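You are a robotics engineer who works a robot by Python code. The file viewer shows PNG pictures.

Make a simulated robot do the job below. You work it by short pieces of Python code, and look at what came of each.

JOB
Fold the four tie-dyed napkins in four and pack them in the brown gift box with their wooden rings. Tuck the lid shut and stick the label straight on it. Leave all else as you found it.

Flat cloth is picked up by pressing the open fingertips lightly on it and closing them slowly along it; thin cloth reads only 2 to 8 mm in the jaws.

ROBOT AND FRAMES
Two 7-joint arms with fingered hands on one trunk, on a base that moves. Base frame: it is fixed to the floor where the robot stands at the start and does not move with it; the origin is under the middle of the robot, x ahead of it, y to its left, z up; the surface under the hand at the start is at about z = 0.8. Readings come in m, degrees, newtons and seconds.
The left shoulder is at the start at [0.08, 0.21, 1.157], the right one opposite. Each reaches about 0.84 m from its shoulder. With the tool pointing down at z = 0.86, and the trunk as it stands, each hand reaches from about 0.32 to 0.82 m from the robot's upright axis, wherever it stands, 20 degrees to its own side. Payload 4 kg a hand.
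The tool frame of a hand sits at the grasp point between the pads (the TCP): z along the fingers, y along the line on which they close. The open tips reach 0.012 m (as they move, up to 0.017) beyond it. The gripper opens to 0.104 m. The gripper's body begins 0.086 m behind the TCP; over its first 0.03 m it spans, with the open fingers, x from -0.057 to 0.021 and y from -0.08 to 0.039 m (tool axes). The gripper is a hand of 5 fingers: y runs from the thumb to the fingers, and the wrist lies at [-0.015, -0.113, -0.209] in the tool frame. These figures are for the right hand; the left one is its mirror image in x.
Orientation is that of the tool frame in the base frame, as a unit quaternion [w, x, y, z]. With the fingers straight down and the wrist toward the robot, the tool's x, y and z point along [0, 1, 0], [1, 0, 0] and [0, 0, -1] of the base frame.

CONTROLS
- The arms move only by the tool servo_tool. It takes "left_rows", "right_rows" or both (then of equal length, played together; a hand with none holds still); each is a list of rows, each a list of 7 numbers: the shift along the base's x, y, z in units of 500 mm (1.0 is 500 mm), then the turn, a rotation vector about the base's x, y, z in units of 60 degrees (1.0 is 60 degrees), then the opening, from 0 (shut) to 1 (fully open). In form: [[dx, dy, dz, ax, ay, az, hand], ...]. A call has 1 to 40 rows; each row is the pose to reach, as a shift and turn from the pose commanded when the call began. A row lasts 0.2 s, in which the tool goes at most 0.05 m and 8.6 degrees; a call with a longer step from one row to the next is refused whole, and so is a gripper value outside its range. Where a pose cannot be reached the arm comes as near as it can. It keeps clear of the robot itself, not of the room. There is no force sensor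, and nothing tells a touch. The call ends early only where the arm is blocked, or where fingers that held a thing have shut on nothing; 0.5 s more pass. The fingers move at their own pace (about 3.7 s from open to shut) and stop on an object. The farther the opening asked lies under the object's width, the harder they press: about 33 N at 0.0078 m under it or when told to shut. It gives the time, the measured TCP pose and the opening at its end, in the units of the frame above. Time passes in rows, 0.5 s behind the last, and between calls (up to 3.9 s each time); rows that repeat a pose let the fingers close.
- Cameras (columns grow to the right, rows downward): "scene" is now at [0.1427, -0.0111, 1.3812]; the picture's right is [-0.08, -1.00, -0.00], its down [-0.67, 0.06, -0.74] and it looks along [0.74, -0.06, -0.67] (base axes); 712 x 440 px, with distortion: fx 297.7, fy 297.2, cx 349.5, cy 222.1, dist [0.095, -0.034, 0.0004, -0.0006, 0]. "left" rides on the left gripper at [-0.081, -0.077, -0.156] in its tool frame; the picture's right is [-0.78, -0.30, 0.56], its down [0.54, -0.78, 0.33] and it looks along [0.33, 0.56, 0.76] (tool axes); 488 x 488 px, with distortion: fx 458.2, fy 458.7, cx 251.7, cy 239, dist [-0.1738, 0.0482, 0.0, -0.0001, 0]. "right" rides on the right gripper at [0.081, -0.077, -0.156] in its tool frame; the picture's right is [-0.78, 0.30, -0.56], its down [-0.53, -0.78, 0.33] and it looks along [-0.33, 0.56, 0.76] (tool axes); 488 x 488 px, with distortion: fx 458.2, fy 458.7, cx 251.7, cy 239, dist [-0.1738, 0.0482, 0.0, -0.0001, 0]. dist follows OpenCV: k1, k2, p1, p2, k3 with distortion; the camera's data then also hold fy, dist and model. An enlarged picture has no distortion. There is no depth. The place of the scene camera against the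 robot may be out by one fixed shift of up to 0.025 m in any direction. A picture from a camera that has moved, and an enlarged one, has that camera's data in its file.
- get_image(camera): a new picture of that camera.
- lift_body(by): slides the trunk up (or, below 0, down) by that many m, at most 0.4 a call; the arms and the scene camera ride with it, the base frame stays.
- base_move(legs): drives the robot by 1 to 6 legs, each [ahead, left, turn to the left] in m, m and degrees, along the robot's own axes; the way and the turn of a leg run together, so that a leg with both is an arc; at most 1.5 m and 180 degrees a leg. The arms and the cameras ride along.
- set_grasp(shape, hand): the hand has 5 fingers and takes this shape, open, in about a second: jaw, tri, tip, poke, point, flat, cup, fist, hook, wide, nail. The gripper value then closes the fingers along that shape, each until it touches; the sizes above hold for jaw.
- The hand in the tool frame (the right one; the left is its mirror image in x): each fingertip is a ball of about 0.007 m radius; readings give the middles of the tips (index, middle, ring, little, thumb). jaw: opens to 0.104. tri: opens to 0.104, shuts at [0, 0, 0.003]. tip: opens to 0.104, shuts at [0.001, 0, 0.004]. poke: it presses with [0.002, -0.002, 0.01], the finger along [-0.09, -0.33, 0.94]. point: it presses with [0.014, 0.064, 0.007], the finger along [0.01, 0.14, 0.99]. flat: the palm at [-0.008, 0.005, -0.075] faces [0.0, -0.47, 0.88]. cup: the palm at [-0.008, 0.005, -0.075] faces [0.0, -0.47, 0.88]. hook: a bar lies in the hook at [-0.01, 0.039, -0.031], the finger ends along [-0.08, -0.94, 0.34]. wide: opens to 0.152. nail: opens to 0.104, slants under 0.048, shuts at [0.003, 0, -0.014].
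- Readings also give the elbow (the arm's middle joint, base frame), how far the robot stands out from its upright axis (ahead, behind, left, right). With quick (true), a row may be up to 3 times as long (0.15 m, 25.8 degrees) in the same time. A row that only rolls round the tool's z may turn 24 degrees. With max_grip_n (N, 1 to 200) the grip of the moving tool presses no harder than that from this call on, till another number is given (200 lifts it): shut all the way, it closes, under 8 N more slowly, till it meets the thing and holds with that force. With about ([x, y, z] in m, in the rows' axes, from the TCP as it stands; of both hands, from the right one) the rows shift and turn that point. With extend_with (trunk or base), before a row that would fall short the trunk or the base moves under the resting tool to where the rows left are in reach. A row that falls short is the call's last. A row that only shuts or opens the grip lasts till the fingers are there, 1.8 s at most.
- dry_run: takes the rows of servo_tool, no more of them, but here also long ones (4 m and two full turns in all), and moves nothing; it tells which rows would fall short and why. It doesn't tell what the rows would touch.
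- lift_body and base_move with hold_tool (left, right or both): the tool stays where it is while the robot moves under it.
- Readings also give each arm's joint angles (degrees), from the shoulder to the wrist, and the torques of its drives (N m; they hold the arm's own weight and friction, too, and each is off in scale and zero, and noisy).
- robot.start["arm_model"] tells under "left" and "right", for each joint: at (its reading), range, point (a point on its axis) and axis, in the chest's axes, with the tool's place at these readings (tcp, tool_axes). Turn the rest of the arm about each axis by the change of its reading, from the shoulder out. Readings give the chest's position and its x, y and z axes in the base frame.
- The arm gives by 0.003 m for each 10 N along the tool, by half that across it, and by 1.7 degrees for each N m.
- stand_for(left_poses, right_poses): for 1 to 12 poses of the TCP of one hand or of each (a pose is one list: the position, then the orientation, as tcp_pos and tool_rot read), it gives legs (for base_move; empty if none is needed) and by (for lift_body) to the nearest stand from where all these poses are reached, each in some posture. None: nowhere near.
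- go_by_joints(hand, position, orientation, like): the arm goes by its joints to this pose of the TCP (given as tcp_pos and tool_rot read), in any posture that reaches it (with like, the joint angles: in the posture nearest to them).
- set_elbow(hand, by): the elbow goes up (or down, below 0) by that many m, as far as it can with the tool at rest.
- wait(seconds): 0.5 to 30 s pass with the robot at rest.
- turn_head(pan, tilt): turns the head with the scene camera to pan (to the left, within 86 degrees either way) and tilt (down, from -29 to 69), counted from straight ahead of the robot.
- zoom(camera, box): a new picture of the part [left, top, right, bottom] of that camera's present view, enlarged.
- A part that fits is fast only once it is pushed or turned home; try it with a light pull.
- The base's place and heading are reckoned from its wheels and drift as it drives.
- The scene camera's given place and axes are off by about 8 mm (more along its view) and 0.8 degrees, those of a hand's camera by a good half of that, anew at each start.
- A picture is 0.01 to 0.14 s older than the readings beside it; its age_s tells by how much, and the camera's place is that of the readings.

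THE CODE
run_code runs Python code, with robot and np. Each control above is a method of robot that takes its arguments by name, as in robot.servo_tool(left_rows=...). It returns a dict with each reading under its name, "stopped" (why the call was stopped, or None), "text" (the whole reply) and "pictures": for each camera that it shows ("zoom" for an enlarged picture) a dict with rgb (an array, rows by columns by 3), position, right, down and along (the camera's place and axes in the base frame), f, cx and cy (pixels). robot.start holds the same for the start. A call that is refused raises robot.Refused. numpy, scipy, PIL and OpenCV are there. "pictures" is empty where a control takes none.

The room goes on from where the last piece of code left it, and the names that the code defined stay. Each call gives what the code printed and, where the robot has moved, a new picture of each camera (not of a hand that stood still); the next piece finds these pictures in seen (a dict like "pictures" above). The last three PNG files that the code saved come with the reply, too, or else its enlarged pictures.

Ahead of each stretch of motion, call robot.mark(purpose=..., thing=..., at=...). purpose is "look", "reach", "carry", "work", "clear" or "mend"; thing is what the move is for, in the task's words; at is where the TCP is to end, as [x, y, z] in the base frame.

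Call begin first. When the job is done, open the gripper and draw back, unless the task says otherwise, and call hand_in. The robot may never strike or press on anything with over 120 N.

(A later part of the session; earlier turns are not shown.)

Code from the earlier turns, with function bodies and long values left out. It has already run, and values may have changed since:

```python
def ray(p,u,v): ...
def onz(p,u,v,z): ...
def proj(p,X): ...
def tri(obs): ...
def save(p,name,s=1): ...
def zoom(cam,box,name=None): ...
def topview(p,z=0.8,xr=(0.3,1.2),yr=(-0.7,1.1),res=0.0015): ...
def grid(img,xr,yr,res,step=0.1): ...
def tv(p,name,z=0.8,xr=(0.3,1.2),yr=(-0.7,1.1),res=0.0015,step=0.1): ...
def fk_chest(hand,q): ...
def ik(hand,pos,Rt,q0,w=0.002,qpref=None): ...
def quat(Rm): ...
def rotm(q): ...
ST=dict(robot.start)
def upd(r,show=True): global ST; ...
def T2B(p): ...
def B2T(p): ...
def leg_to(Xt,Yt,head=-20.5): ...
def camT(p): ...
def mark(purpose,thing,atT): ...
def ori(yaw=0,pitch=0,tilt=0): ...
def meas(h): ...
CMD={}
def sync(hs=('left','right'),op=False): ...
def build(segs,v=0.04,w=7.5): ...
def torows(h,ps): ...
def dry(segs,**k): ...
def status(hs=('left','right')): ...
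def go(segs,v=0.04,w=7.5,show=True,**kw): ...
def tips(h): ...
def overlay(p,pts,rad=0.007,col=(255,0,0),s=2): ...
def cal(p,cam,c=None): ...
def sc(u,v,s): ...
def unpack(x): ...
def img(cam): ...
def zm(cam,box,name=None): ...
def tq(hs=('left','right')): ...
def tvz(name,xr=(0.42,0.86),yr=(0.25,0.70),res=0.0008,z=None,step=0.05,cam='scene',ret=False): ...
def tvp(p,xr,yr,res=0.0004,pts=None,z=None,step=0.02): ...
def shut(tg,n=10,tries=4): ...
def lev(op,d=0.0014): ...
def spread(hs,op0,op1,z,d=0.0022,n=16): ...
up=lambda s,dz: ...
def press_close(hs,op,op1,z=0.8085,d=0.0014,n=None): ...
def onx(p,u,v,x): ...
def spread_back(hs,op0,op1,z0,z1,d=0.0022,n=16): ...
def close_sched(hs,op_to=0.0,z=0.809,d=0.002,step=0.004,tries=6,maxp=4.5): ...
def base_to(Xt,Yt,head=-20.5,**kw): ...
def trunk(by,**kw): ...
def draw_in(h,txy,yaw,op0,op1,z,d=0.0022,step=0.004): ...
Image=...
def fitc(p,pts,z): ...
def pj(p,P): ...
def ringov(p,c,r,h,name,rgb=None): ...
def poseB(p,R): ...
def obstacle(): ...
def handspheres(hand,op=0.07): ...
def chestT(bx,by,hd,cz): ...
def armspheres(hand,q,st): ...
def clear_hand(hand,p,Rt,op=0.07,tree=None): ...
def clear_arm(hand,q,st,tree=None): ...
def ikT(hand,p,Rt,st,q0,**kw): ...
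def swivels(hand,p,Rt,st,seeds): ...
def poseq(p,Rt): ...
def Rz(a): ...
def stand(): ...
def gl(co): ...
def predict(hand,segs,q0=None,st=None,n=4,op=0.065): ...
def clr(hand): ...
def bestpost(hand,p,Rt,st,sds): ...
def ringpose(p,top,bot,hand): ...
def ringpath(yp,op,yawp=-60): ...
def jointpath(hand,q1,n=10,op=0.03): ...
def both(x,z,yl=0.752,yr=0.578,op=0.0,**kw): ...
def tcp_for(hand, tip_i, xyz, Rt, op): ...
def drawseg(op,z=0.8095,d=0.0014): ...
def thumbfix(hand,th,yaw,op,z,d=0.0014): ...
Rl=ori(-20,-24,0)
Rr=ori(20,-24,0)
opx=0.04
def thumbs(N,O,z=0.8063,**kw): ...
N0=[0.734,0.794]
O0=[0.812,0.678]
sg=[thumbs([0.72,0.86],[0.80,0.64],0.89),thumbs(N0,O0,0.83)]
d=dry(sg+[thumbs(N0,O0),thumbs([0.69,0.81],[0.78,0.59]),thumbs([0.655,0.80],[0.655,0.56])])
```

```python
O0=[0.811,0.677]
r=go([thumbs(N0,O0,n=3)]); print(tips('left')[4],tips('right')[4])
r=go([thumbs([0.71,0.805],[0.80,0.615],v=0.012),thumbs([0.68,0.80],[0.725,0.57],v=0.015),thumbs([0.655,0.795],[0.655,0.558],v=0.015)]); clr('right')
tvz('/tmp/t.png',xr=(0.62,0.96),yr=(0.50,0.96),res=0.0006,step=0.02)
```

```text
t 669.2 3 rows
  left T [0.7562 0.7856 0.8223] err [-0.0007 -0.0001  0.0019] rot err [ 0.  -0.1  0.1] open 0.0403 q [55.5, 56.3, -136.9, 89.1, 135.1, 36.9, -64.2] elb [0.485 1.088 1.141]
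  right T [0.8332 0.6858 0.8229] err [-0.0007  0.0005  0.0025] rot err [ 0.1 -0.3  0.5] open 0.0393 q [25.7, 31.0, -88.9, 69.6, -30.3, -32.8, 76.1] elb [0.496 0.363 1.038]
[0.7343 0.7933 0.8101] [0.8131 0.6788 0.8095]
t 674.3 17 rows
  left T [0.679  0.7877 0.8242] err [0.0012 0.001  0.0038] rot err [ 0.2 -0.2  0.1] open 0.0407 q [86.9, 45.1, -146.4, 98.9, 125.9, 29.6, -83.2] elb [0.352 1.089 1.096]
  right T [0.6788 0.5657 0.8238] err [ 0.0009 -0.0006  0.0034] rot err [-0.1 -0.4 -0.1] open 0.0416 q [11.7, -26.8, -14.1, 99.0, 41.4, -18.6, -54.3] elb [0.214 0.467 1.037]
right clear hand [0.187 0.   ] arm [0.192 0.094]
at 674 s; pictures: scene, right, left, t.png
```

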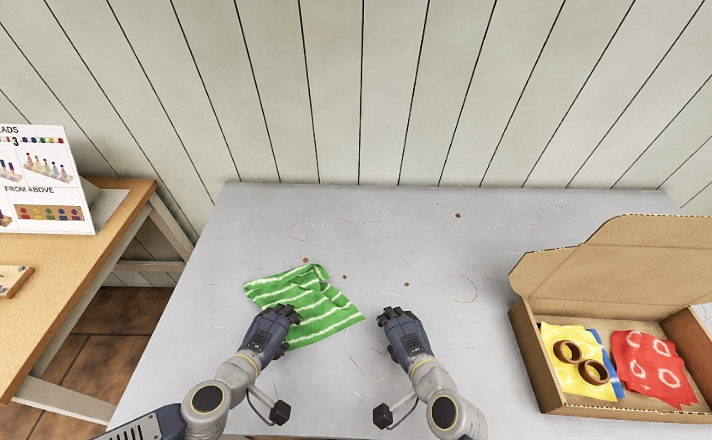

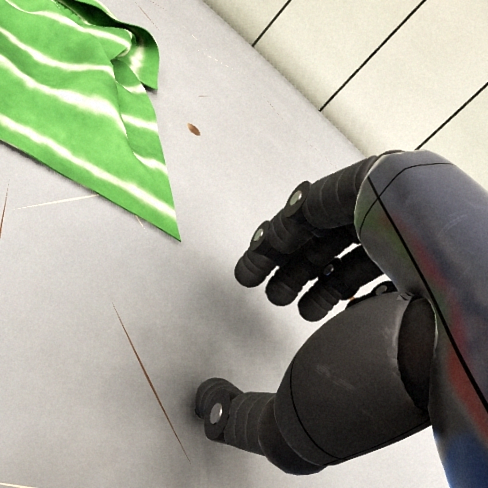

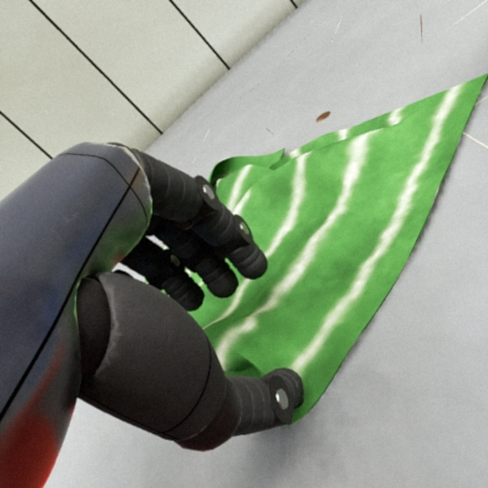

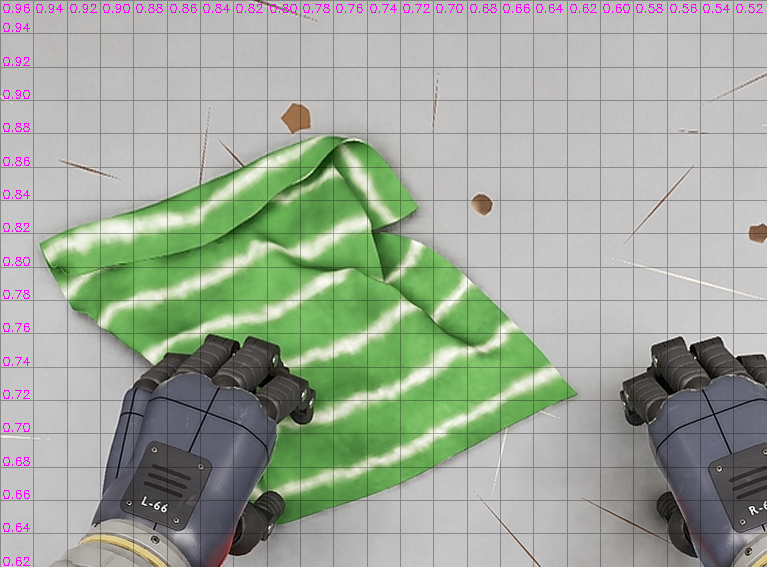

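```python
Rq0=ori(45,0,0); Rq1=ori(25,0,0)
sg=[thumbs([0.655,0.795],[0.655,0.558],0.845,n=2),dict(left=([0.70,0.93,0.93],ori(-25,-10,0),0.04),right=([0.75,0.665,0.85],Rq0,0.03)),dict(right=([0.752,0.667,0.8095],Rq0,0.03),n=3)]
dr=[dict(right=([0.79,0.59,0.8095],ori(37,0,0),0.03),v=0.015),dict(right=([0.82,0.50,0.8095],Rq1,0.03),v=0.015)]
d=dry(sg+dr)
if 'every row' in d['text']:
    r=go(sg); print(tips('right')[[0,1,4]]); clr('right')
    predict('right',dr,n=2)
```

```text
23 rows: every row is in reach
left fingertips at the last pose, as now bent (base frame): [[0.997, 0.602, 0.932], [1.009, 0.614, 0.932], [1.021, 0.625, 0.936], [1.031, 0.635, 0.948], [0.962, 0.645, 0.923]]
right fingertips at the last pose, as now bent (base frame): [[0.97, 0.19, 0.805], [0.973, 0.173, 0.805], [0.973, 0.157, 0.809], [0.976, 0.141, 0.821], [0.916, 0.181, 0.805]]
t 676.8 10 rows
  left T [0.7008 0.9297 0.9311] err [ 0.0008 -0.0003  0.0011] rot err [-0.4 -0.2 -0. ] open 0.0405 q [73.7, 93.6, -137.7, 109.6, 152.8, 10.8, -68.1] elb [0.419 1.157 1.329]
  right T [0.7531 0.6681 0.8126] err [0.0011 0.0011 0.0031] rot err [-0.  -0.2  0.2] open 0.0289 q [14.5, 16.0, -46.0, 78.7, 21.4, -53.8, -16.9] elb [0.429 0.415 1.003]
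[[0.7648 0.6878 0.8081]
 [0.7772 0.6762 0.8091]
 [0.7366 0.6512 0.8094]]
right clear hand [0.214 0.   ] arm [0.153 0.126]
[0.79 0.59 0.81] hand 0.142 arm 0.138 err 0.0 [ 23.  16. -41.  77.  24. -54. -22.]
[0.82 0.5  0.81] hand 0.069 arm 0.066 err 0.0 [ 30.  17. -36.  75.  24. -54. -23.]
at 677 s; pictures: scene, right, left
```

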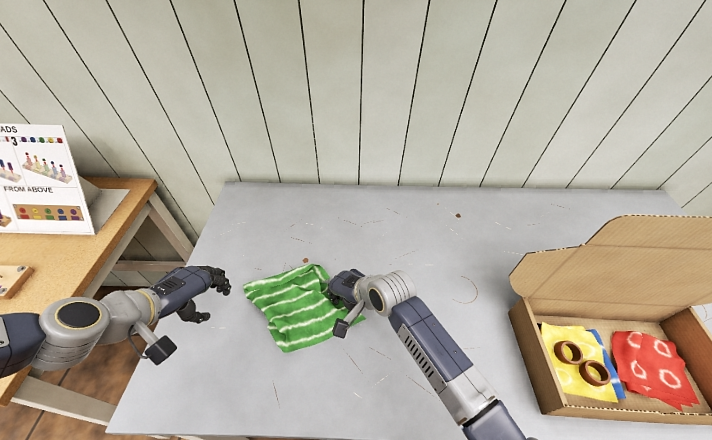

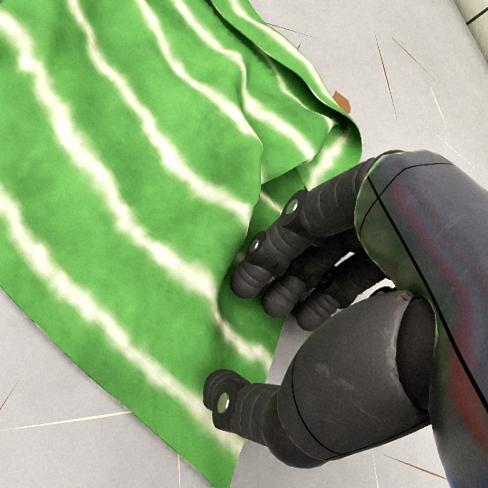

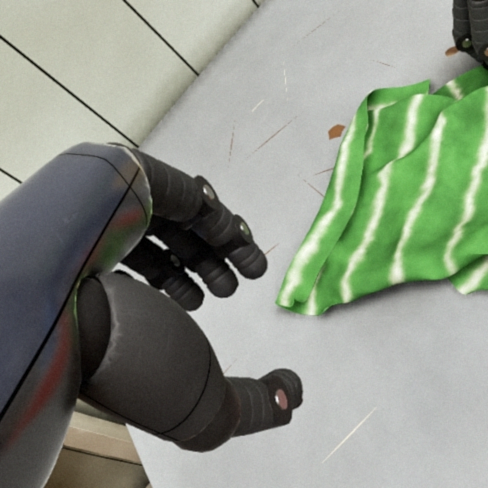

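```python
dr=[dict(right=([0.785,0.60,0.8095],ori(37,0,0),0.03),v=0.015),dict(right=([0.805,0.525,0.8095],Rq1,0.03),v=0.015)]
r=go(dr); clr('right')
tvz('/tmp/t.png',xr=(0.66,1.0),yr=(0.44,0.90),res=0.0006,step=0.02)
```

```text
t 679.5 11 rows
  right T [0.8061 0.527  0.8123] err [0.0011 0.002  0.0028] rot err [ 0.3 -0.4  0.4] open 0.0224 q [29.2, 14.8, -39.2, 78.4, 20.8, -53.9, -18.8] elb [0.412 0.405 1.001]
right clear hand [ 0.097 -0.   ] arm [0.094 0.125]
at 679 s; pictures: scene, right, t.png
```

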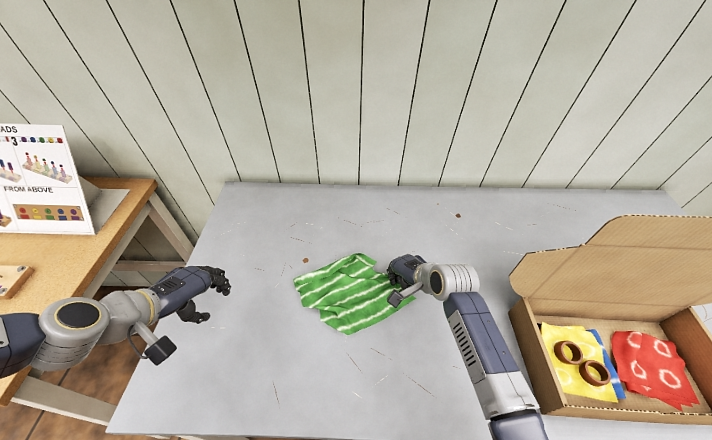

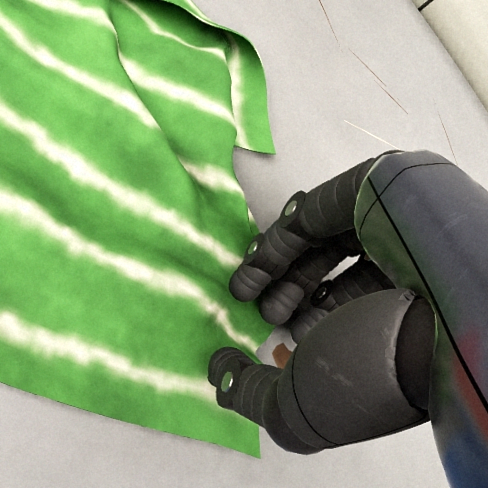

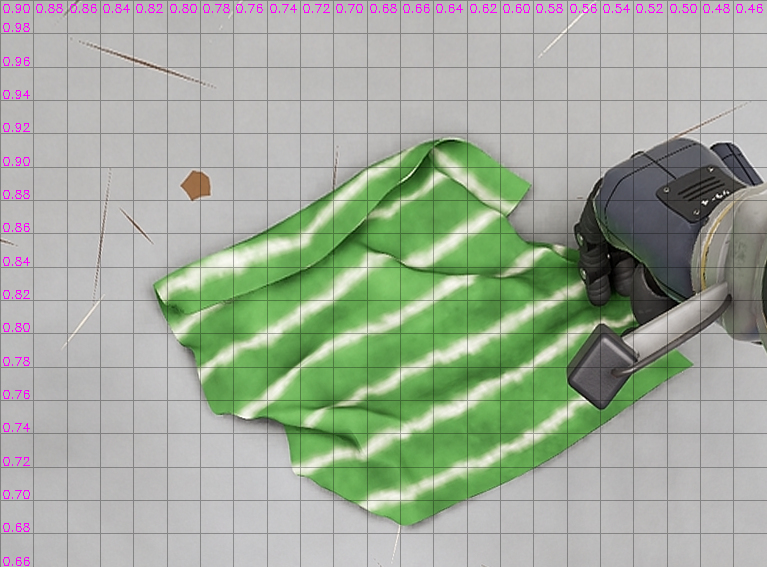

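```python
T=tips('right'); print(T[[0,1,4]],CMD['right'][0])
c=CMD['right'][0]; yv=np.array([np.cos(np.radians(25)),np.sin(np.radians(25))])
th=np.array(c[:2])-yv*(0.011+0.008)
sg=[thumbfix('right',th,25,op,z) for op,z in ((0.018,0.8092),(0.014,0.8092),(0.010,0.8098),(0.005,0.8108),(0.0,0.8115))]
r=go(sg); print(ST['right_fingertips'],r['stopped'])
c=CMD['right'][0]
RF=ori(-115,-2,0)
sg=[dict(right=([c[0],c[1],0.82],ori(25,-3,0),0.0),n=1),dict(right=([c[0]-0.03,c[1]+0.01,0.84],ori(25,-3,0),0.0),left=([0.82,0.78,0.91],ori(-75,-4,0),0.04))]
d=dry(sg+[dict(left=([0.888,0.612,0.85],RF,0.035)),dict(left=([0.888,0.612,0.809],RF,0.035))])
r=go(sg)
tvz('/tmp/t.png',xr=(0.66,1.0),yr=(0.44,0.90),res=0.0006,step=0.02)
```

```text
[[0.8216 0.5407 0.8091]
 [0.827  0.5251 0.8104]
 [0.7929 0.5212 0.8106]] [0.805  0.525  0.8095]
t 681.0 5 rows
  right T [0.796  0.5205 0.8126] err [0.001  0.0002 0.0011] rot err [ 0.2 -0.3  0.4] open 0.0 q [32.7, 9.7, -38.2, 81.9, 22.0, -51.3, -24.8] elb [0.388 0.416 0.997]
[[0.0055, 0.0101, 0.0045], [-0.0109, 0.0053, 0.0044], [-0.0266, 0.0026, 0.0006], [-0.0434, 0.0066, -0.013], [-0.0001, -0.0028, 0.003]] None
16 rows: left hand would fall short: row 13, 14, 15, 16 (row 13: joint 4 at its end (1 is at the shoulder); short by 0.03 m and 6.0 degrees; no clear posture reaches the last pose from here; it does with the base 0.1 m ahead and 0.0 to the left and the trunk moved by -0.15; with extend_with the robot looks for a place from which the rows are in reach)
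left fingertips at the last pose, as now bent (base frame): [[1.023, 0.247, 0.807], [1.035, 0.235, 0.807], [1.046, 0.222, 0.811], [1.055, 0.211, 0.823], [1.067, 0.283, 0.806]]
right fingertips at the last pose, as now bent (base frame): [[0.913, 0.236, 0.836], [0.909, 0.219, 0.835], [0.908, 0.202, 0.838], [0.912, 0.187, 0.852], [0.9, 0.229, 0.836]]
t 683.4 8 rows
  left T [0.8212 0.7793 0.9108] err [ 0.0012 -0.0007  0.0008] rot err [-0.2  0.1 -0. ] open 0.0405 q [36.1, 79.5, -115.0, 65.6, 135.5, -40.6, -73.9] elb [0.58  1.059 1.249]
  right T [0.7651 0.5304 0.8396] err [ 0.0001  0.0001 -0.0004] rot err [-0.1 -0.2  0.4] open 0.0 q [33.4, 3.7, -37.8, 92.6, 16.9, -57.7, -23.3] elb [0.361 0.433 0.995]
at 683 s; pictures: scene, right, left, t.png
```

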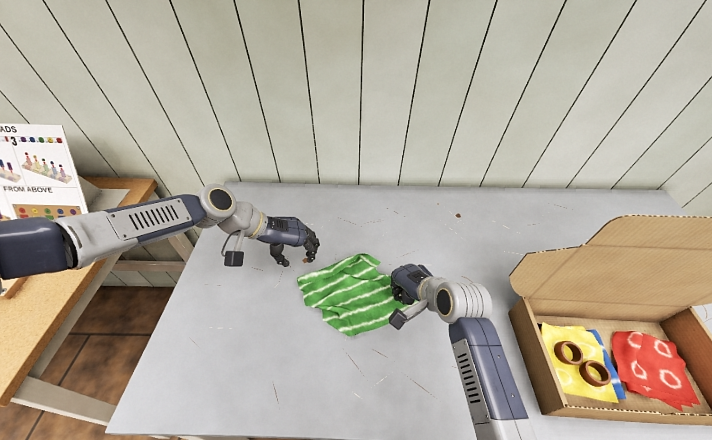

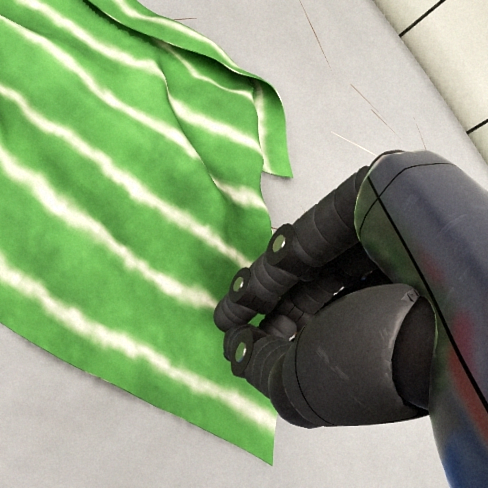

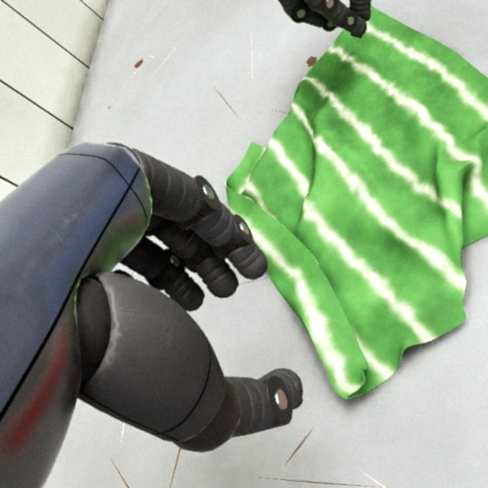

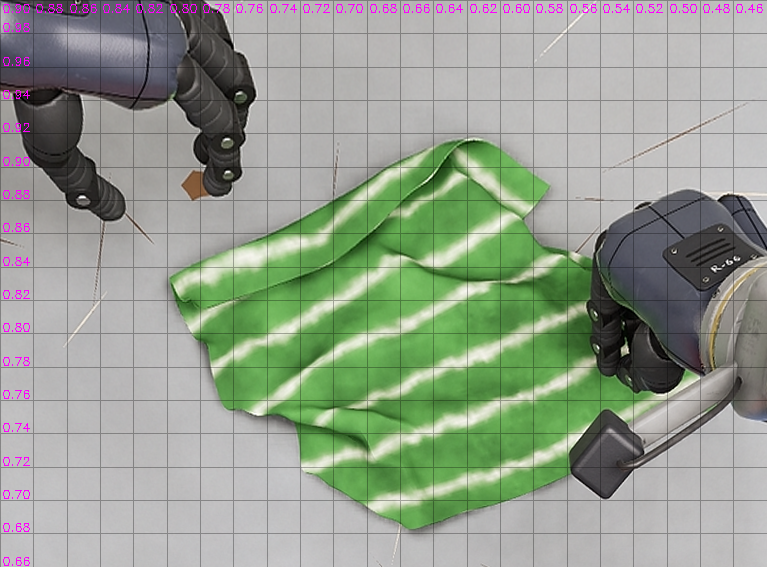

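```python
sync()
RL=ori(8,-1.3,0); RR=ori(41,-1.3,0)
pL=[0.828,0.775,0.85]; pR=[0.903,0.615,0.86]
mark('mend','green napkin',[0.865,0.695,0.81])
sg=[dict(left=([0.82,0.79,0.88],ori(-20,-2,0),0.05),right=([0.85,0.56,0.88],ori(35,-2,0),0.045)),dict(left=(pL,RL,0.05),right=(pR,RR,0.05))]
predict('right',sg,n=2)
d=dry(sg+[dict(left=(pL[:2]+[0.81],RL,0.05),right=(pR[:2]+[0.81],RR,0.05))])
if 'every row' in d['text']:
    r=go(sg); clr('right')
    for h,xr,yr in (('right',(0.84,0.97),(0.55,0.72)),('left',(0.77,0.90),(0.68,0.85))):
        p_=img(h); T=tips(h).copy(); print(T[[0,1,4]])
        Image.fromarray(tvp(p_,xr,yr,res=0.0003,z=0.808,pts=T)).save(f'/tmp/t_{h}.png')
```

```text
[0.85 0.56 0.88] hand 0.105 arm 0.091 err 0.0 [ 22.  27. -38.  77.  30. -62. -21.]
[0.903 0.615 0.86 ] hand 0.136 arm 0.096 err 0.0 [  9.  40. -37.  54.  38. -53. -25.]
14 rows: left hand would fall short: row 7, 8, 9, 10, 11, 12, 13, 14 (row 7: joint 3, 5 at its end (1 is at the shoulder); short by 0.004 m and 7.0 degrees; another posture of the arm reaches the last pose; with extend_with the robot looks for a place from which the rows are in reach)
left fingertips at the last pose, as now bent (base frame): [[1.072, 0.425, 0.807], [1.076, 0.441, 0.807], [1.08, 0.458, 0.811], [1.085, 0.471, 0.823], [1.018, 0.442, 0.806]]
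right fingertips at the last pose, as now bent (base frame): [[1.064, 0.268, 0.806], [1.068, 0.249, 0.806], [1.075, 0.236, 0.808], [1.082, 0.223, 0.822], [1.058, 0.258, 0.807]]
at 683 s; pictures: scene
```

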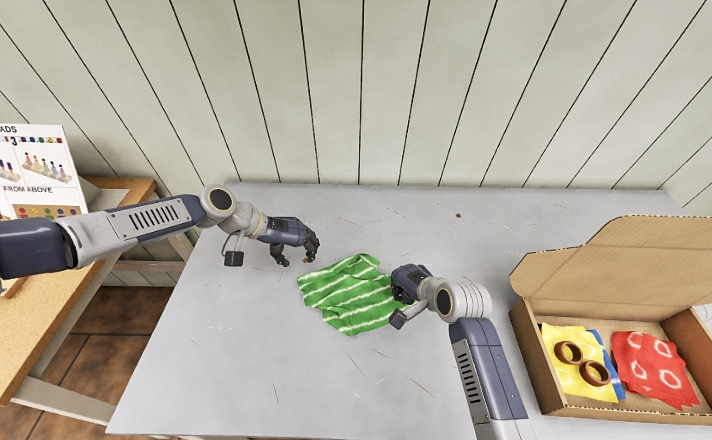

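```python
pH=[0.826,0.785,0.90]
q1,e1_,e2_=ikT('left',pH,RL,stand(),[30,40,-75,80,0,-55,60]); print(np.round(q1),e1_,e2_)
jointpath('left',q1,n=6,op=0.04)
```

```text
[ 35.  39. -77.  87.   8. -72.  53.] 6.715119128311501e-08 6.742362584312415e-05
0.0 [0.82  0.782 0.913] hand [0.412 0.099] arm [0.497 0.219]
0.2 [0.779 0.761 0.889] hand [0.385 0.073] arm [0.464 0.201]
0.3 [0.757 0.75  0.873] hand [0.372 0.052] arm [0.438 0.19 ]
0.5 [0.755 0.745 0.865] hand [0.367 0.043] arm [0.42  0.186]
0.7 [0.77  0.747 0.865] hand [0.343 0.045] arm [0.411 0.189]
0.8 [0.797 0.759 0.876] hand [0.319 0.06 ] arm [0.409 0.198]
1.0 [0.826 0.785 0.9  ] hand [0.317 0.087] arm [0.411 0.196]
at 683 s; pictures: none, as the robot has not moved
```

```python
pH=[0.826,0.785,0.925]
q1,_,_=ikT('left',pH,RL,stand(),q1)
pq=poseq(pH,RL)
r=robot.go_by_joints(hand='left',position=[float(v) for v in pq[:3]],orientation=[float(v) for v in pq[3:]],like=[float(v) for v in q1]); upd(r); sync()
sg=[dict(left=([0.827,0.78,0.88],RL,0.05),right=([0.85,0.56,0.88],ori(35,-2,0),0.045)),dict(left=(pL,RL,0.05),right=(pR,RR,0.05))]
d=dry(sg+[dict(left=(pL[:2]+[0.81],RL,0.05),right=(pR[:2]+[0.81],RR,0.05))])
if 'every row' in d['text']:
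    r=go(sg); clr('right')
    for h,xr,yr in (('right',(0.84,0.97),(0.55,0.72)),('left',(0.77,0.90),(0.68,0.85))):
        p_=img(h); T=tips(h).copy(); print(T[[0,1,4]])
        Image.fromarray(tvp(p_,xr,yr,res=0.0003,z=0.808,pts=T)).save(f'/tmp/t_{h}.png')
```

```text
t 686.8 stopped None
  left [1.0497, 0.4459, 0.925] [0.009, 0.779, 0.627, 0.006] open 0.0405 q [33.4, 39.0, -72.1, 90.3, 8.6, -76.1, 50.4] elb [0.809, 0.749, 1.058]
  right [0.9024, 0.2286, 0.8395] [0.02, 0.676, 0.736, 0.019] open 0.0 q [33.4, 3.8, -37.8, 92.5, 17.0, -57.7, -23.2] elb [0.49, 0.279, 0.995]
  base [0.4908, 0.5127, -18.9] chest [0.4936, 0.5131, 1.2948] out [0.61, 0.27, 0.4, 0.3]
7 rows: every row is in reach
left fingertips at the last pose, as now bent (base frame): [[1.071, 0.424, 0.807], [1.075, 0.441, 0.807], [1.079, 0.457, 0.811], [1.084, 0.47, 0.823], [1.017, 0.441, 0.806]]
right fingertips at the last pose, as now bent (base frame): [[1.064, 0.269, 0.806], [1.067, 0.251, 0.807], [1.075, 0.236, 0.809], [1.082, 0.223, 0.823], [1.058, 0.259, 0.807]]
t 688.9 5 rows
  left T [0.8276 0.7742 0.8498] err [-0.0004 -0.0008 -0.0002] rot err [0.  0.1 0.2] open 0.0486 q [32.0, 33.6, -75.4, 80.1, 2.2, -64.8, 54.2] elb [0.48  0.969 1.043]
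  right T [0.9034 0.6153 0.8585] err [ 0.0004  0.0003 -0.0015] rot err [ 0.3  0.3 -0.1] open 0.0494 q [9.5, 41.1, -38.6, 53.5, 39.3, -52.2, -24.3] elb [0.546 0.406 1.059]
right clear hand [0.169 0.046] arm [0.1   0.172]
[[0.9249 0.6406 0.8553]
 [0.9349 0.6281 0.8551]
 [0.8785 0.5938 0.8554]]
[[0.8604 0.7728 0.8466]
 [0.8573 0.7894 0.8464]
 [0.7949 0.7696 0.8463]]
at 689 s; pictures: scene, right, left, t_right.png, t_left.png
```

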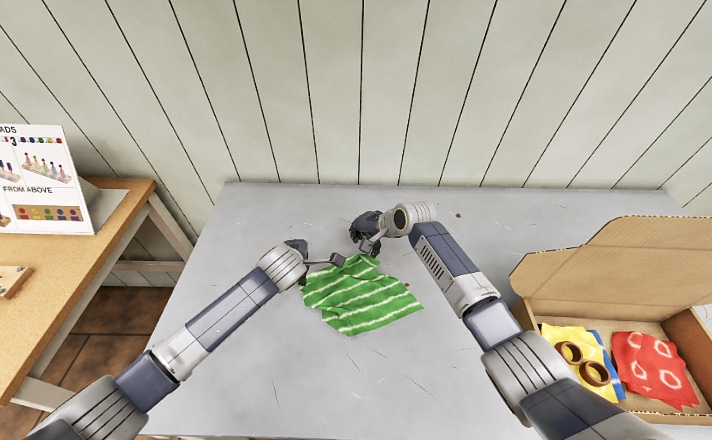

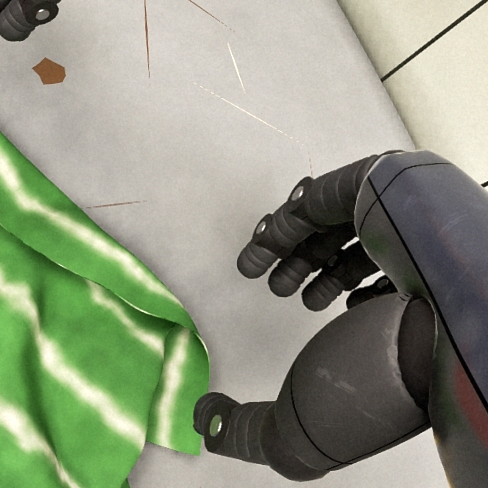

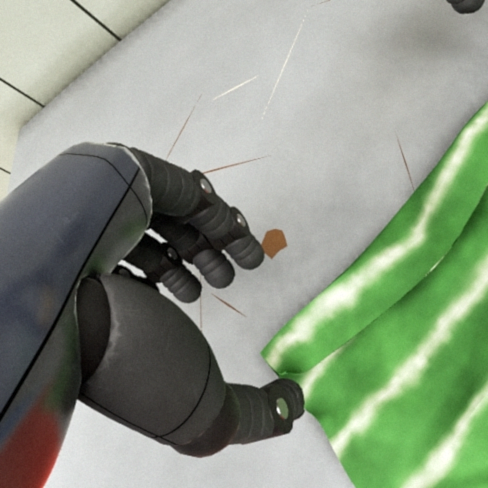

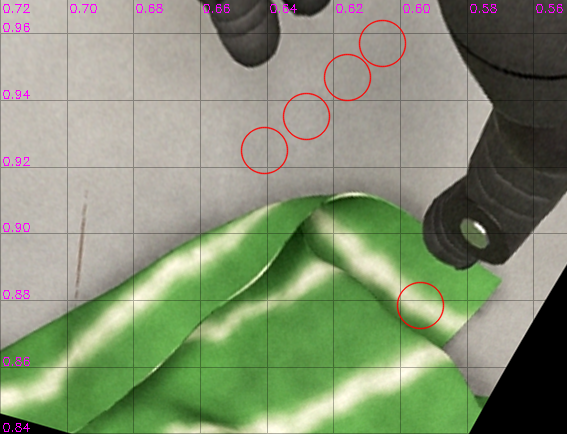

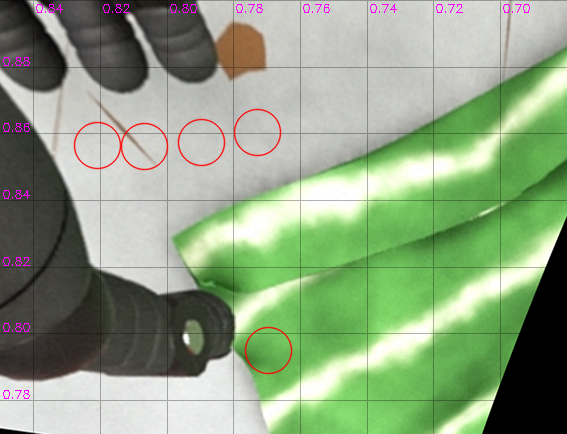

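```python
cL=[0.825,0.768]; cR=[0.902,0.616]
sg=[dict(left=(cL+[0.8135],RL,0.048),right=(cR+[0.8135],RR,0.046),n=3)]
for op in (0.04,0.032,0.024,0.016,0.008,0.0,0.0):
    sg.append(dict(left=(cL+[0.8135],RL,op),right=(cR+[0.8135],RR,op),n=1))
r=go(sg); print(r['stopped'],ST['left_fingertips'],ST['right_fingertips'])
r=go([dict(left=(cL+[0.86],RL,0.0),right=(cR+[0.86],RR,0.0),n=3)])
zm('scene',[270,225,440,345],'/tmp/z.png')
```

```text
t 693.2 10 rows
  left T [0.8241 0.7673 0.8137] err [-0.0009 -0.0007  0.0002] rot err [0.  0.1 0.2] open 0.0 q [30.2, 31.2, -75.8, 74.6, -1.2, -59.6, 57.0] elb [0.474 0.961 1.036]
  right T [0.903  0.6162 0.8124] err [ 0.001   0.0002 -0.0011] rot err [ 0.3  0.3 -0.1] open 0.0044 q [7.7, 40.8, -40.0, 44.7, 43.2, -44.2, -28.6] elb [0.547 0.411 1.058]
None [[-0.0072, 0.0047, 0.0053], [0.0095, 0.003, 0.0049], [0.0273, 0.0007, 0.0015], [0.0418, 0.002, -0.0128], [0.0012, 0.0009, 0.0023]] [[0.0085, 0.0121, 0.0046], [-0.0118, 0.0088, 0.0026], [-0.0265, 0.0054, -0.0001], [-0.0427, 0.0072, -0.012], [0.0017, 0.007, -0.0039]]
t 695.0 3 rows
  left T [0.8244 0.7673 0.8599] err [-0.0006 -0.0007 -0.0001] rot err [0.  0.1 0.2] open 0.0 q [31.1, 33.9, -74.9, 81.9, 2.2, -67.1, 54.6] elb [0.482 0.968 1.043]
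  right T [0.9024 0.6172 0.8597] err [ 0.0004  0.0012 -0.0003] rot err [ 0.2  0.4 -0.1] open 0.0029 q [10.0, 41.4, -40.1, 53.9, 39.6, -52.2, -23.3] elb [0.547 0.404 1.06 ]
at 695 s; pictures: scene, right, left, z.png
```

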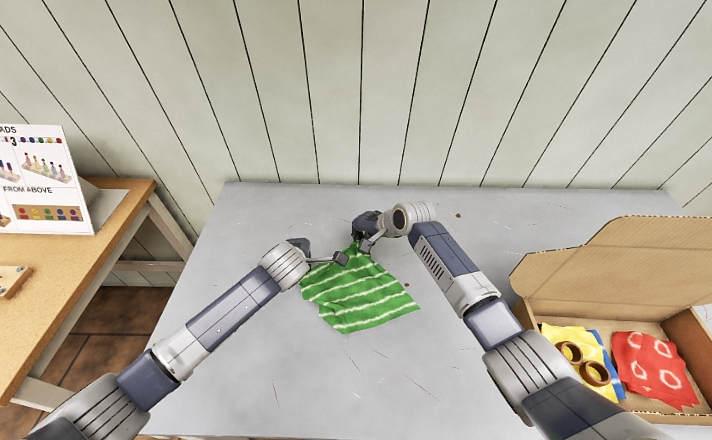

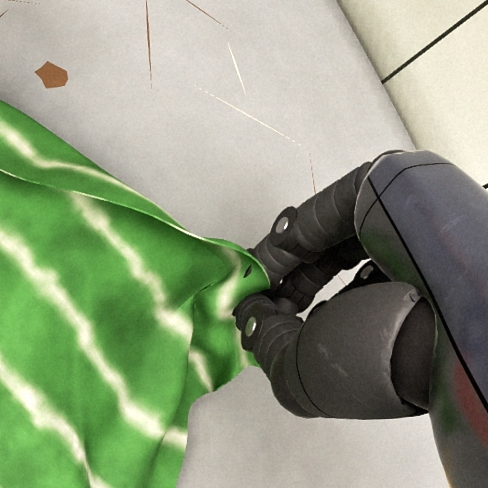

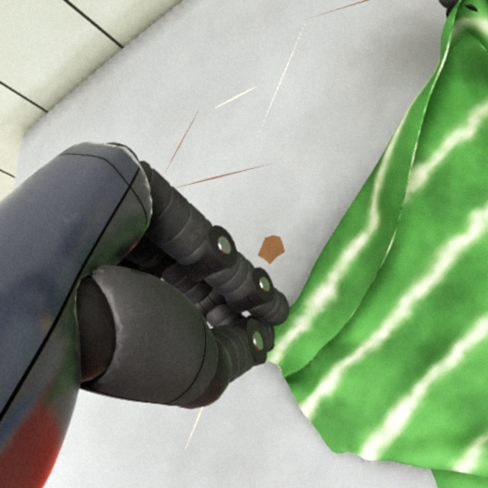

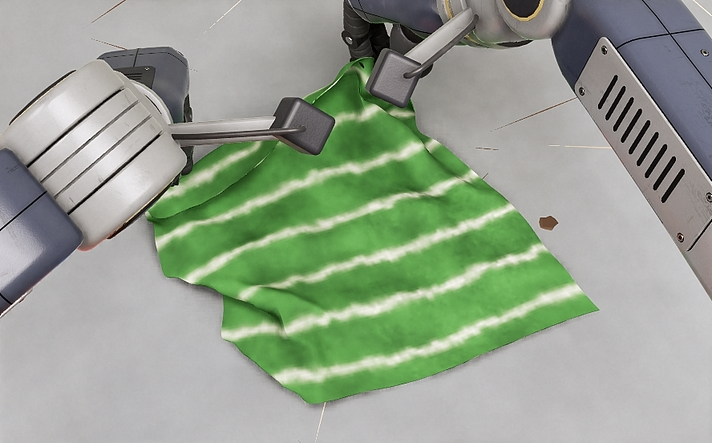

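```python
r=go([dict(left=([0.825,0.765,0.85],RL,0.05),n=3)])
p_=img('left'); T=tips('left').copy(); print(T[[0,1,4]])
Image.fromarray(tvp(p_,(0.76,0.92),(0.62,0.83),res=0.0003,z=0.806,pts=T)).save('/tmp/t_left.png')
zm('left',[230,200,488,458],'/tmp/z.png')
```

```text
t 700.1 3 rows
  left T [0.8246 0.7643 0.8499] err [-0.0004 -0.0007 -0.0001] rot err [ 0.   0.1 -0. ] open 0.0405 q [30.3, 33.3, -74.9, 80.2, 1.3, -65.6, 55.3] elb [0.481 0.966 1.042]
[[0.8571 0.7614 0.8457]
 [0.851  0.7796 0.8463]
 [0.7922 0.7601 0.8455]]
at 700 s; pictures: scene, left, t_left.png, z.png
```

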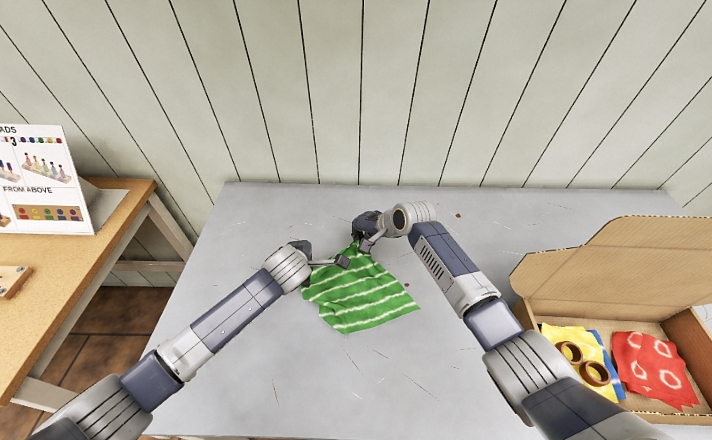

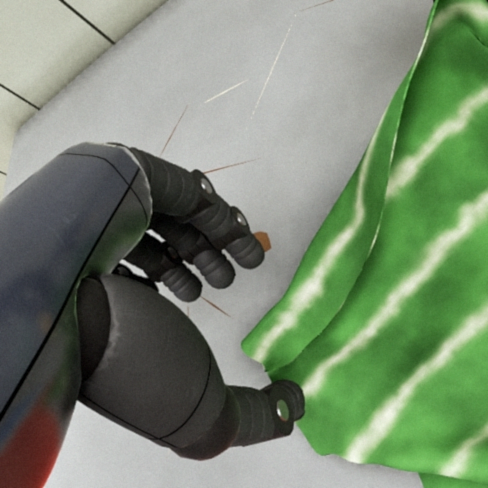

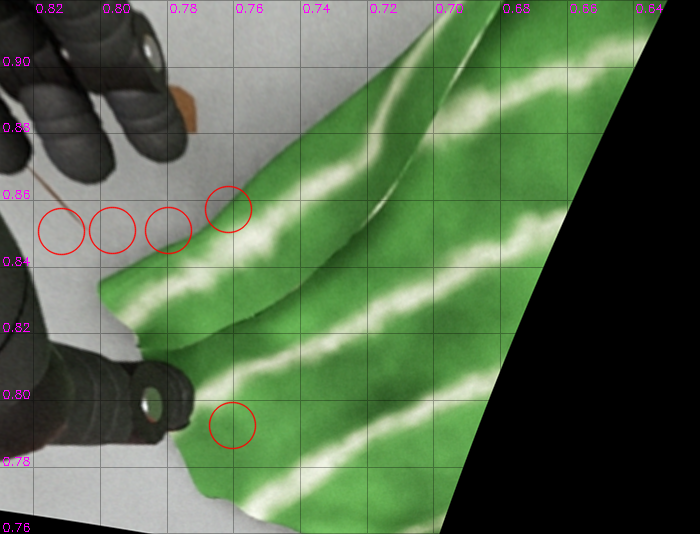

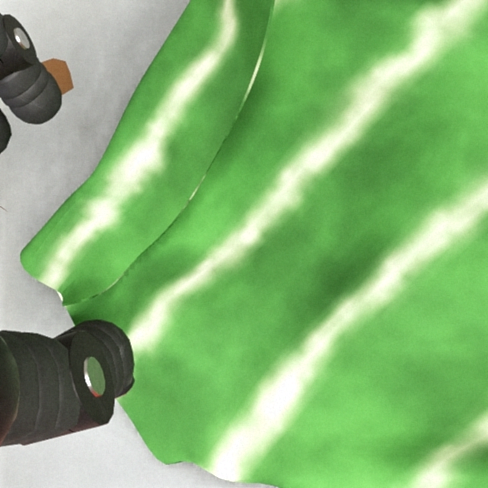

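```python
r=go([dict(right=([0.905,0.60,0.925],ori(41,-8,0),0.0),left=([0.825,0.775,0.86],RL,0.05),n=4)])
p_=img('left'); T=tips('left').copy(); print(T[[0,1,4]])
pl=zm('left',[200,170,488,458],'/tmp/z.png')
ps=zm('scene',[285,215,400,320],'/tmp/z2.png')
```

```text
t 705.6 4 rows
  left T [0.8245 0.7741 0.8603] err [-0.0005 -0.0009  0.0003] rot err [0.  0.1 0.2] open 0.0488 q [32.5, 33.4, -74.8, 82.3, 2.3, -66.7, 53.3] elb [0.478 0.971 1.042]
  right T [0.9059 0.6004 0.9248] err [ 0.0009  0.0004 -0.0002] rot err [ 0.1  0.3 -0.2] open 0.0029 q [16.0, 39.5, -38.0, 66.7, 40.7, -57.2, -24.5] elb [0.534 0.388 1.054]
[[0.8572 0.7726 0.8568]
 [0.8545 0.7889 0.8572]
 [0.7927 0.7695 0.8565]]
at 706 s; pictures: scene, right, left, z.png, z2.png
```

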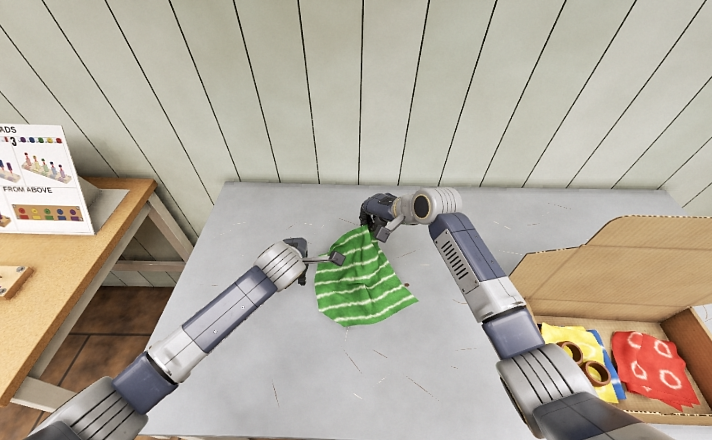

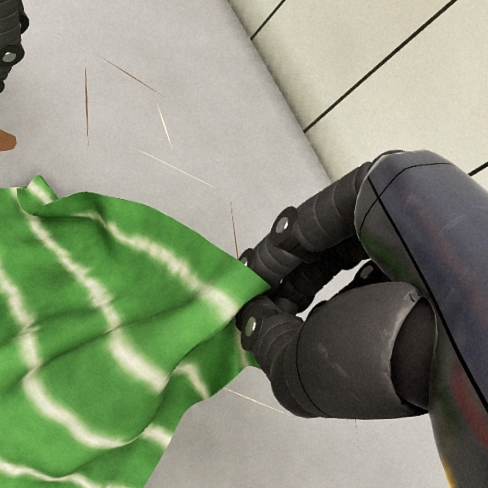

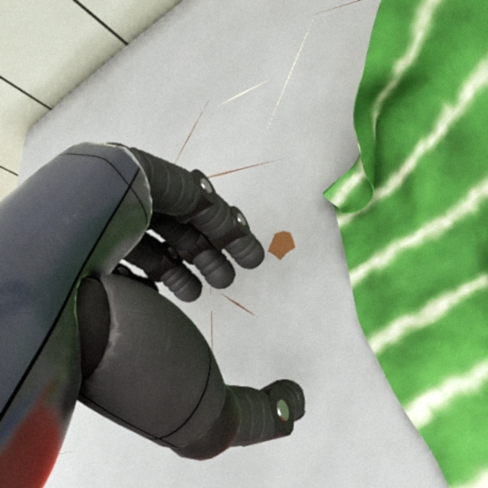

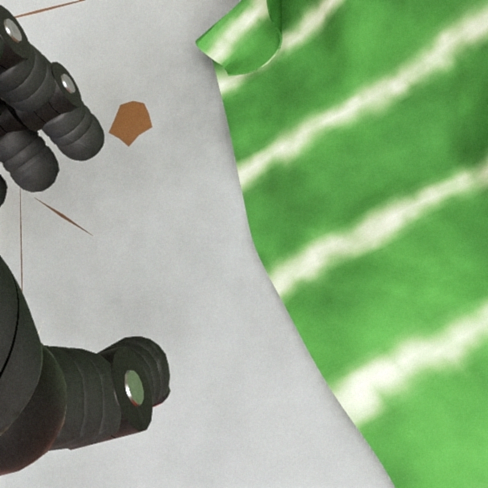

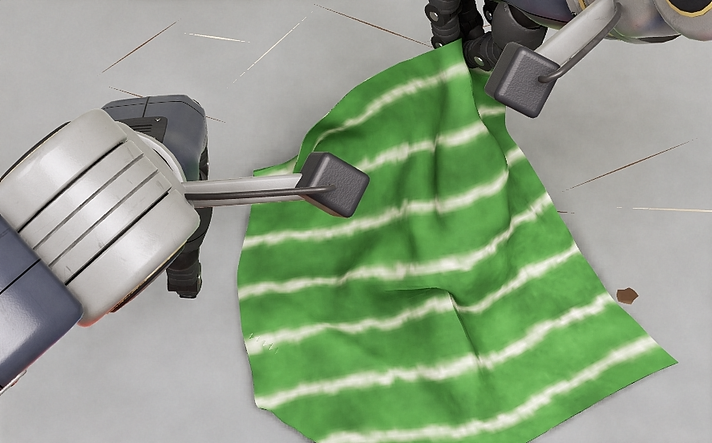

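```python
pl=zm('left',[300,70,450,220],'/tmp/z.png')
pr=zm('right',[0,150,150,300],'/tmp/z2.png')
```

```text
at 706 s; pictures: z.png, z2.png
```

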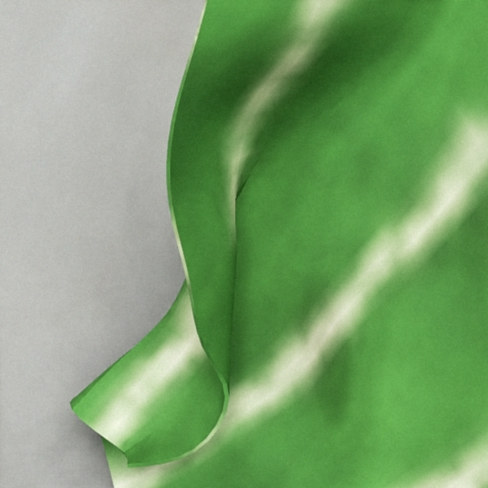

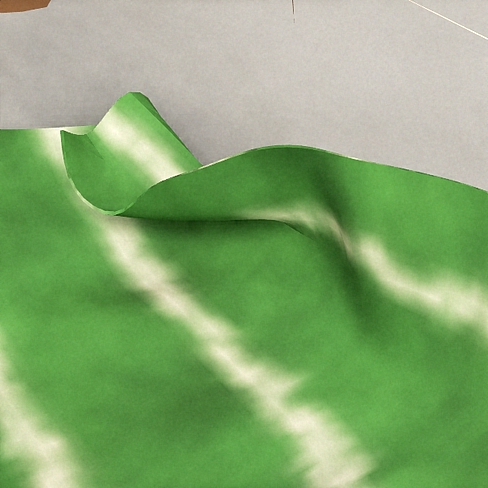

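```python
def curve_tri(pa,A,pb,B):
    # match points of polyline A to polyline B by the smallest ray gap
    B=np.array(B,float); t=np.linspace(0,len(B)-1,120); Bd=np.c_[np.interp(t,range(len(B)),B[:,0]),np.interp(t,range(len(B)),B[:,1])]
    for a in A:
        res_=[tri([(pa,)+tuple(a),(pb,)+tuple(b)]) for b in Bd]
        e=np.array([x[1][0] for x in res_]); 
        idx=[i for i in range(len(e)) if e[i]<=e[max(0,i-3):i+4].min() and e[i]<0.002]
        print(a,[(np.round(res_[i][0],3).tolist(),np.round(Bd[i]).tolist()) for i in idx][:3])
print(tri([(pl,128,466),(pr,61,130)]),tri([(pl,70,404),(pr,130,92)]))
curve_tri(pl,[(190,450),(226,400),(200,330),(180,250),(168,170),(180,90),(205,5)],pr,[(61,130),(70,180),(110,213),(160,182),(230,155),(290,146),(370,162),(488,190)])
```

```text
(array([0.8842, 0.7388, 0.81  ]), [0.0001, 0.0001]) (array([0.8987, 0.744 , 0.8137]), [0.0003, 0.0003])
(190, 450) [([0.886, 0.729, 0.803], [79.0, 188.0]), ([0.887, 0.73, 0.801], [82.0, 190.0]), ([0.901, 0.734, 0.779], [116.0, 209.0])]
(226, 400) [([0.885, 0.718, 0.814], [105.0, 209.0]), ([0.886, 0.719, 0.813], [108.0, 211.0])]
(200, 330) [([0.863, 0.709, 0.865], [61.0, 130.0]), ([0.864, 0.709, 0.864], [62.0, 133.0]), ([0.89, 0.716, 0.827], [157.0, 184.0])]
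(180, 250) [([0.896, 0.712, 0.841], [214.0, 161.0])]
(168, 170) [([0.901, 0.708, 0.852], [269.0, 149.0]), ([0.902, 0.708, 0.852], [272.0, 149.0])]
(180, 90) [([0.902, 0.7, 0.864], [314.0, 151.0])]
(205, 5) [([0.901, 0.692, 0.876], [351.0, 158.0])]
at 706 s; pictures: none, as the robot has not moved
```

```python
RL2=ori(-12,-1.3,0); cL=[0.889,0.706]
sg=[dict(left=([0.875,0.76,0.855],RL2,0.045),right=([0.905,0.60,0.925],ori(58,-8,0),0.0),n=3),dict(left=([0.889,0.735,0.832],RL2,0.04),n=2),dict(left=(cL+[0.828],RL2,0.036),n=2)]
predict('right',sg[:1],n=1)
d=dry(sg)
if 'every row' in d['text']:
    r=go(sg)
    pl=zm('left',[170,200,420,450],'/tmp/z.png')
    pr=zm('right',[0,100,250,350],'/tmp/z2.png')
```

```text
[0.905 0.6   0.925] hand 0.134 arm 0.061 err 0.0 [ 16.  45. -35.  57.  57. -63. -49.]
7 rows: every row is in reach
left fingertips at the last pose, as now bent (base frame): [[1.103, 0.328, 0.825], [1.112, 0.342, 0.825], [1.122, 0.356, 0.829], [1.131, 0.367, 0.841], [1.051, 0.368, 0.824]]
right fingertips at the last pose, as now bent (base frame): [[1.063, 0.26, 0.921], [1.073, 0.244, 0.923], [1.078, 0.227, 0.925], [1.088, 0.214, 0.937], [1.063, 0.25, 0.928]]
t 708.4 7 rows
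  left T [0.8878 0.706  0.828 ] err [-0.0012  0.      0.    ] rot err [-0.   0.  -0.3] open 0.0359 q [15.4, 44.9, -71.9, 58.2, 20.4, -46.0, 37.5] elb [0.549 0.943 1.078]
  right T [0.9054 0.6006 0.9251] err [0.0004 0.0006 0.0001] rot err [ 0.2 -0.  -0.1] open 0.0029 q [15.9, 45.2, -37.0, 57.1, 57.7, -62.7, -48.6] elb [0.556 0.383 1.072]
at 708 s; pictures: scene, right, left, z.png, z2.png
```

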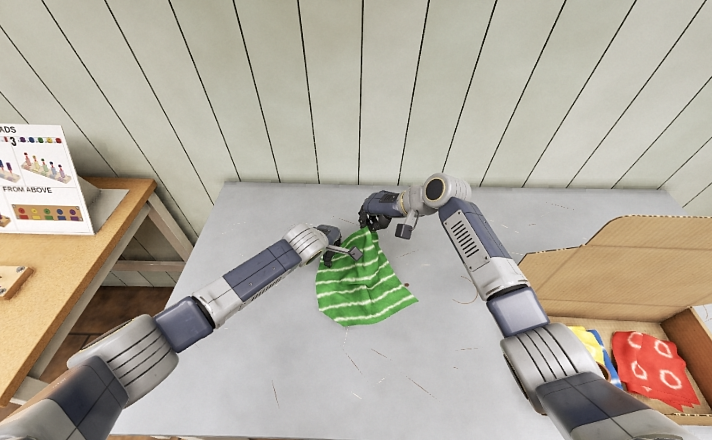

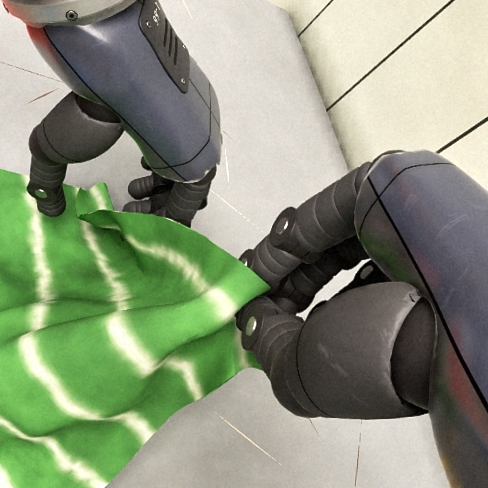

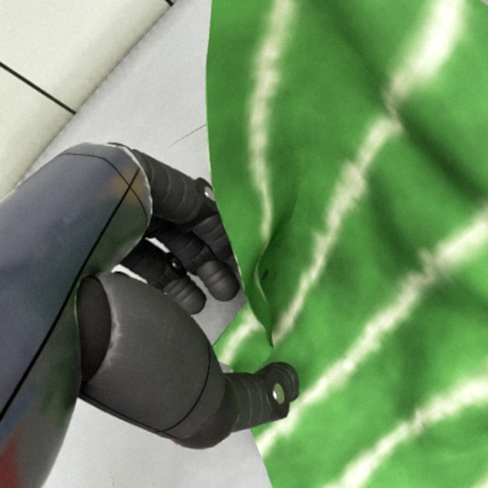

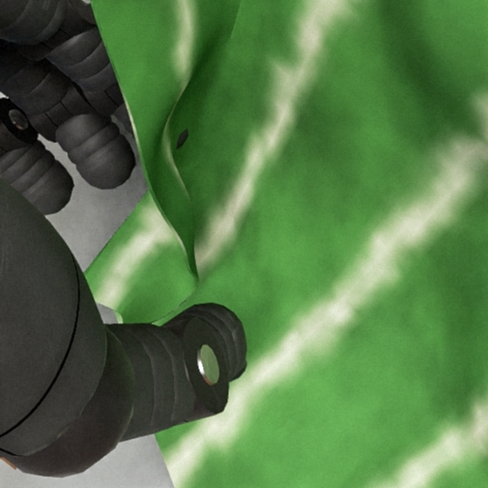

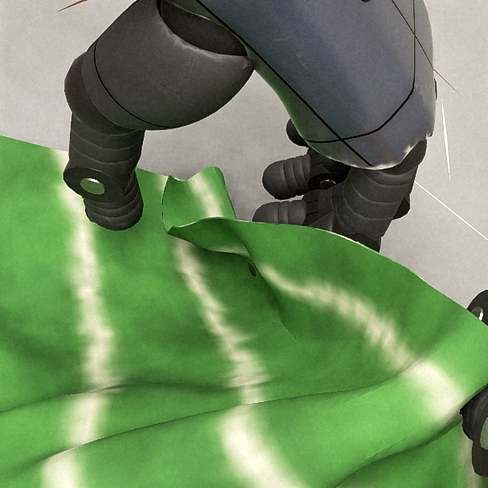

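```python
r=go([dict(left=(cL+[0.828],RL2,0.018),n=1),dict(left=(cL+[0.828],RL2,0.0),n=1),dict(left=(cL+[0.828],RL2,0.0),n=1)]); print(ST['left_fingertips'],r['stopped'])
r=go([dict(left=([0.87,0.745,0.875],ori(-8,-4,0),0.0),right=([0.895,0.595,0.925],ori(45,-8,0),0.0),n=4)])
ps=zm('scene',[275,205,435,330],'/tmp/z2.png')
```

```text
t 710.1 3 rows
  left T [0.8878 0.7058 0.8282] err [-0.0012 -0.0002  0.0002] rot err [-0.2  0.  -0.3] open 0.0063 q [15.3, 44.9, -71.9, 58.2, 20.5, -46.0, 37.5] elb [0.549 0.943 1.078]
[[-0.0067, 0.0037, 0.0007], [0.0109, 0.0047, 0.0014], [0.0266, 0.0054, 0.001], [0.043, 0.0079, -0.0116], [0.001, 0.0142, -0.0096]] None
t 711.4 4 rows
  left T [0.8689 0.7445 0.8755] err [-0.0011 -0.0005  0.0005] rot err [ 0.1 -0.1 -0.2] open 0.0 q [27.8, 41.9, -74.2, 74.9, 15.2, -54.8, 39.3] elb [0.518 0.977 1.068]
  right T [0.8948 0.5961 0.9243] err [-0.0002  0.0011 -0.0007] rot err [ 0.1  0.3 -0.2] open 0.0029 q [18.9, 39.1, -40.0, 68.0, 45.1, -58.8, -29.5] elb [0.53  0.38  1.052]
at 711 s; pictures: scene, right, left, z2.png
```

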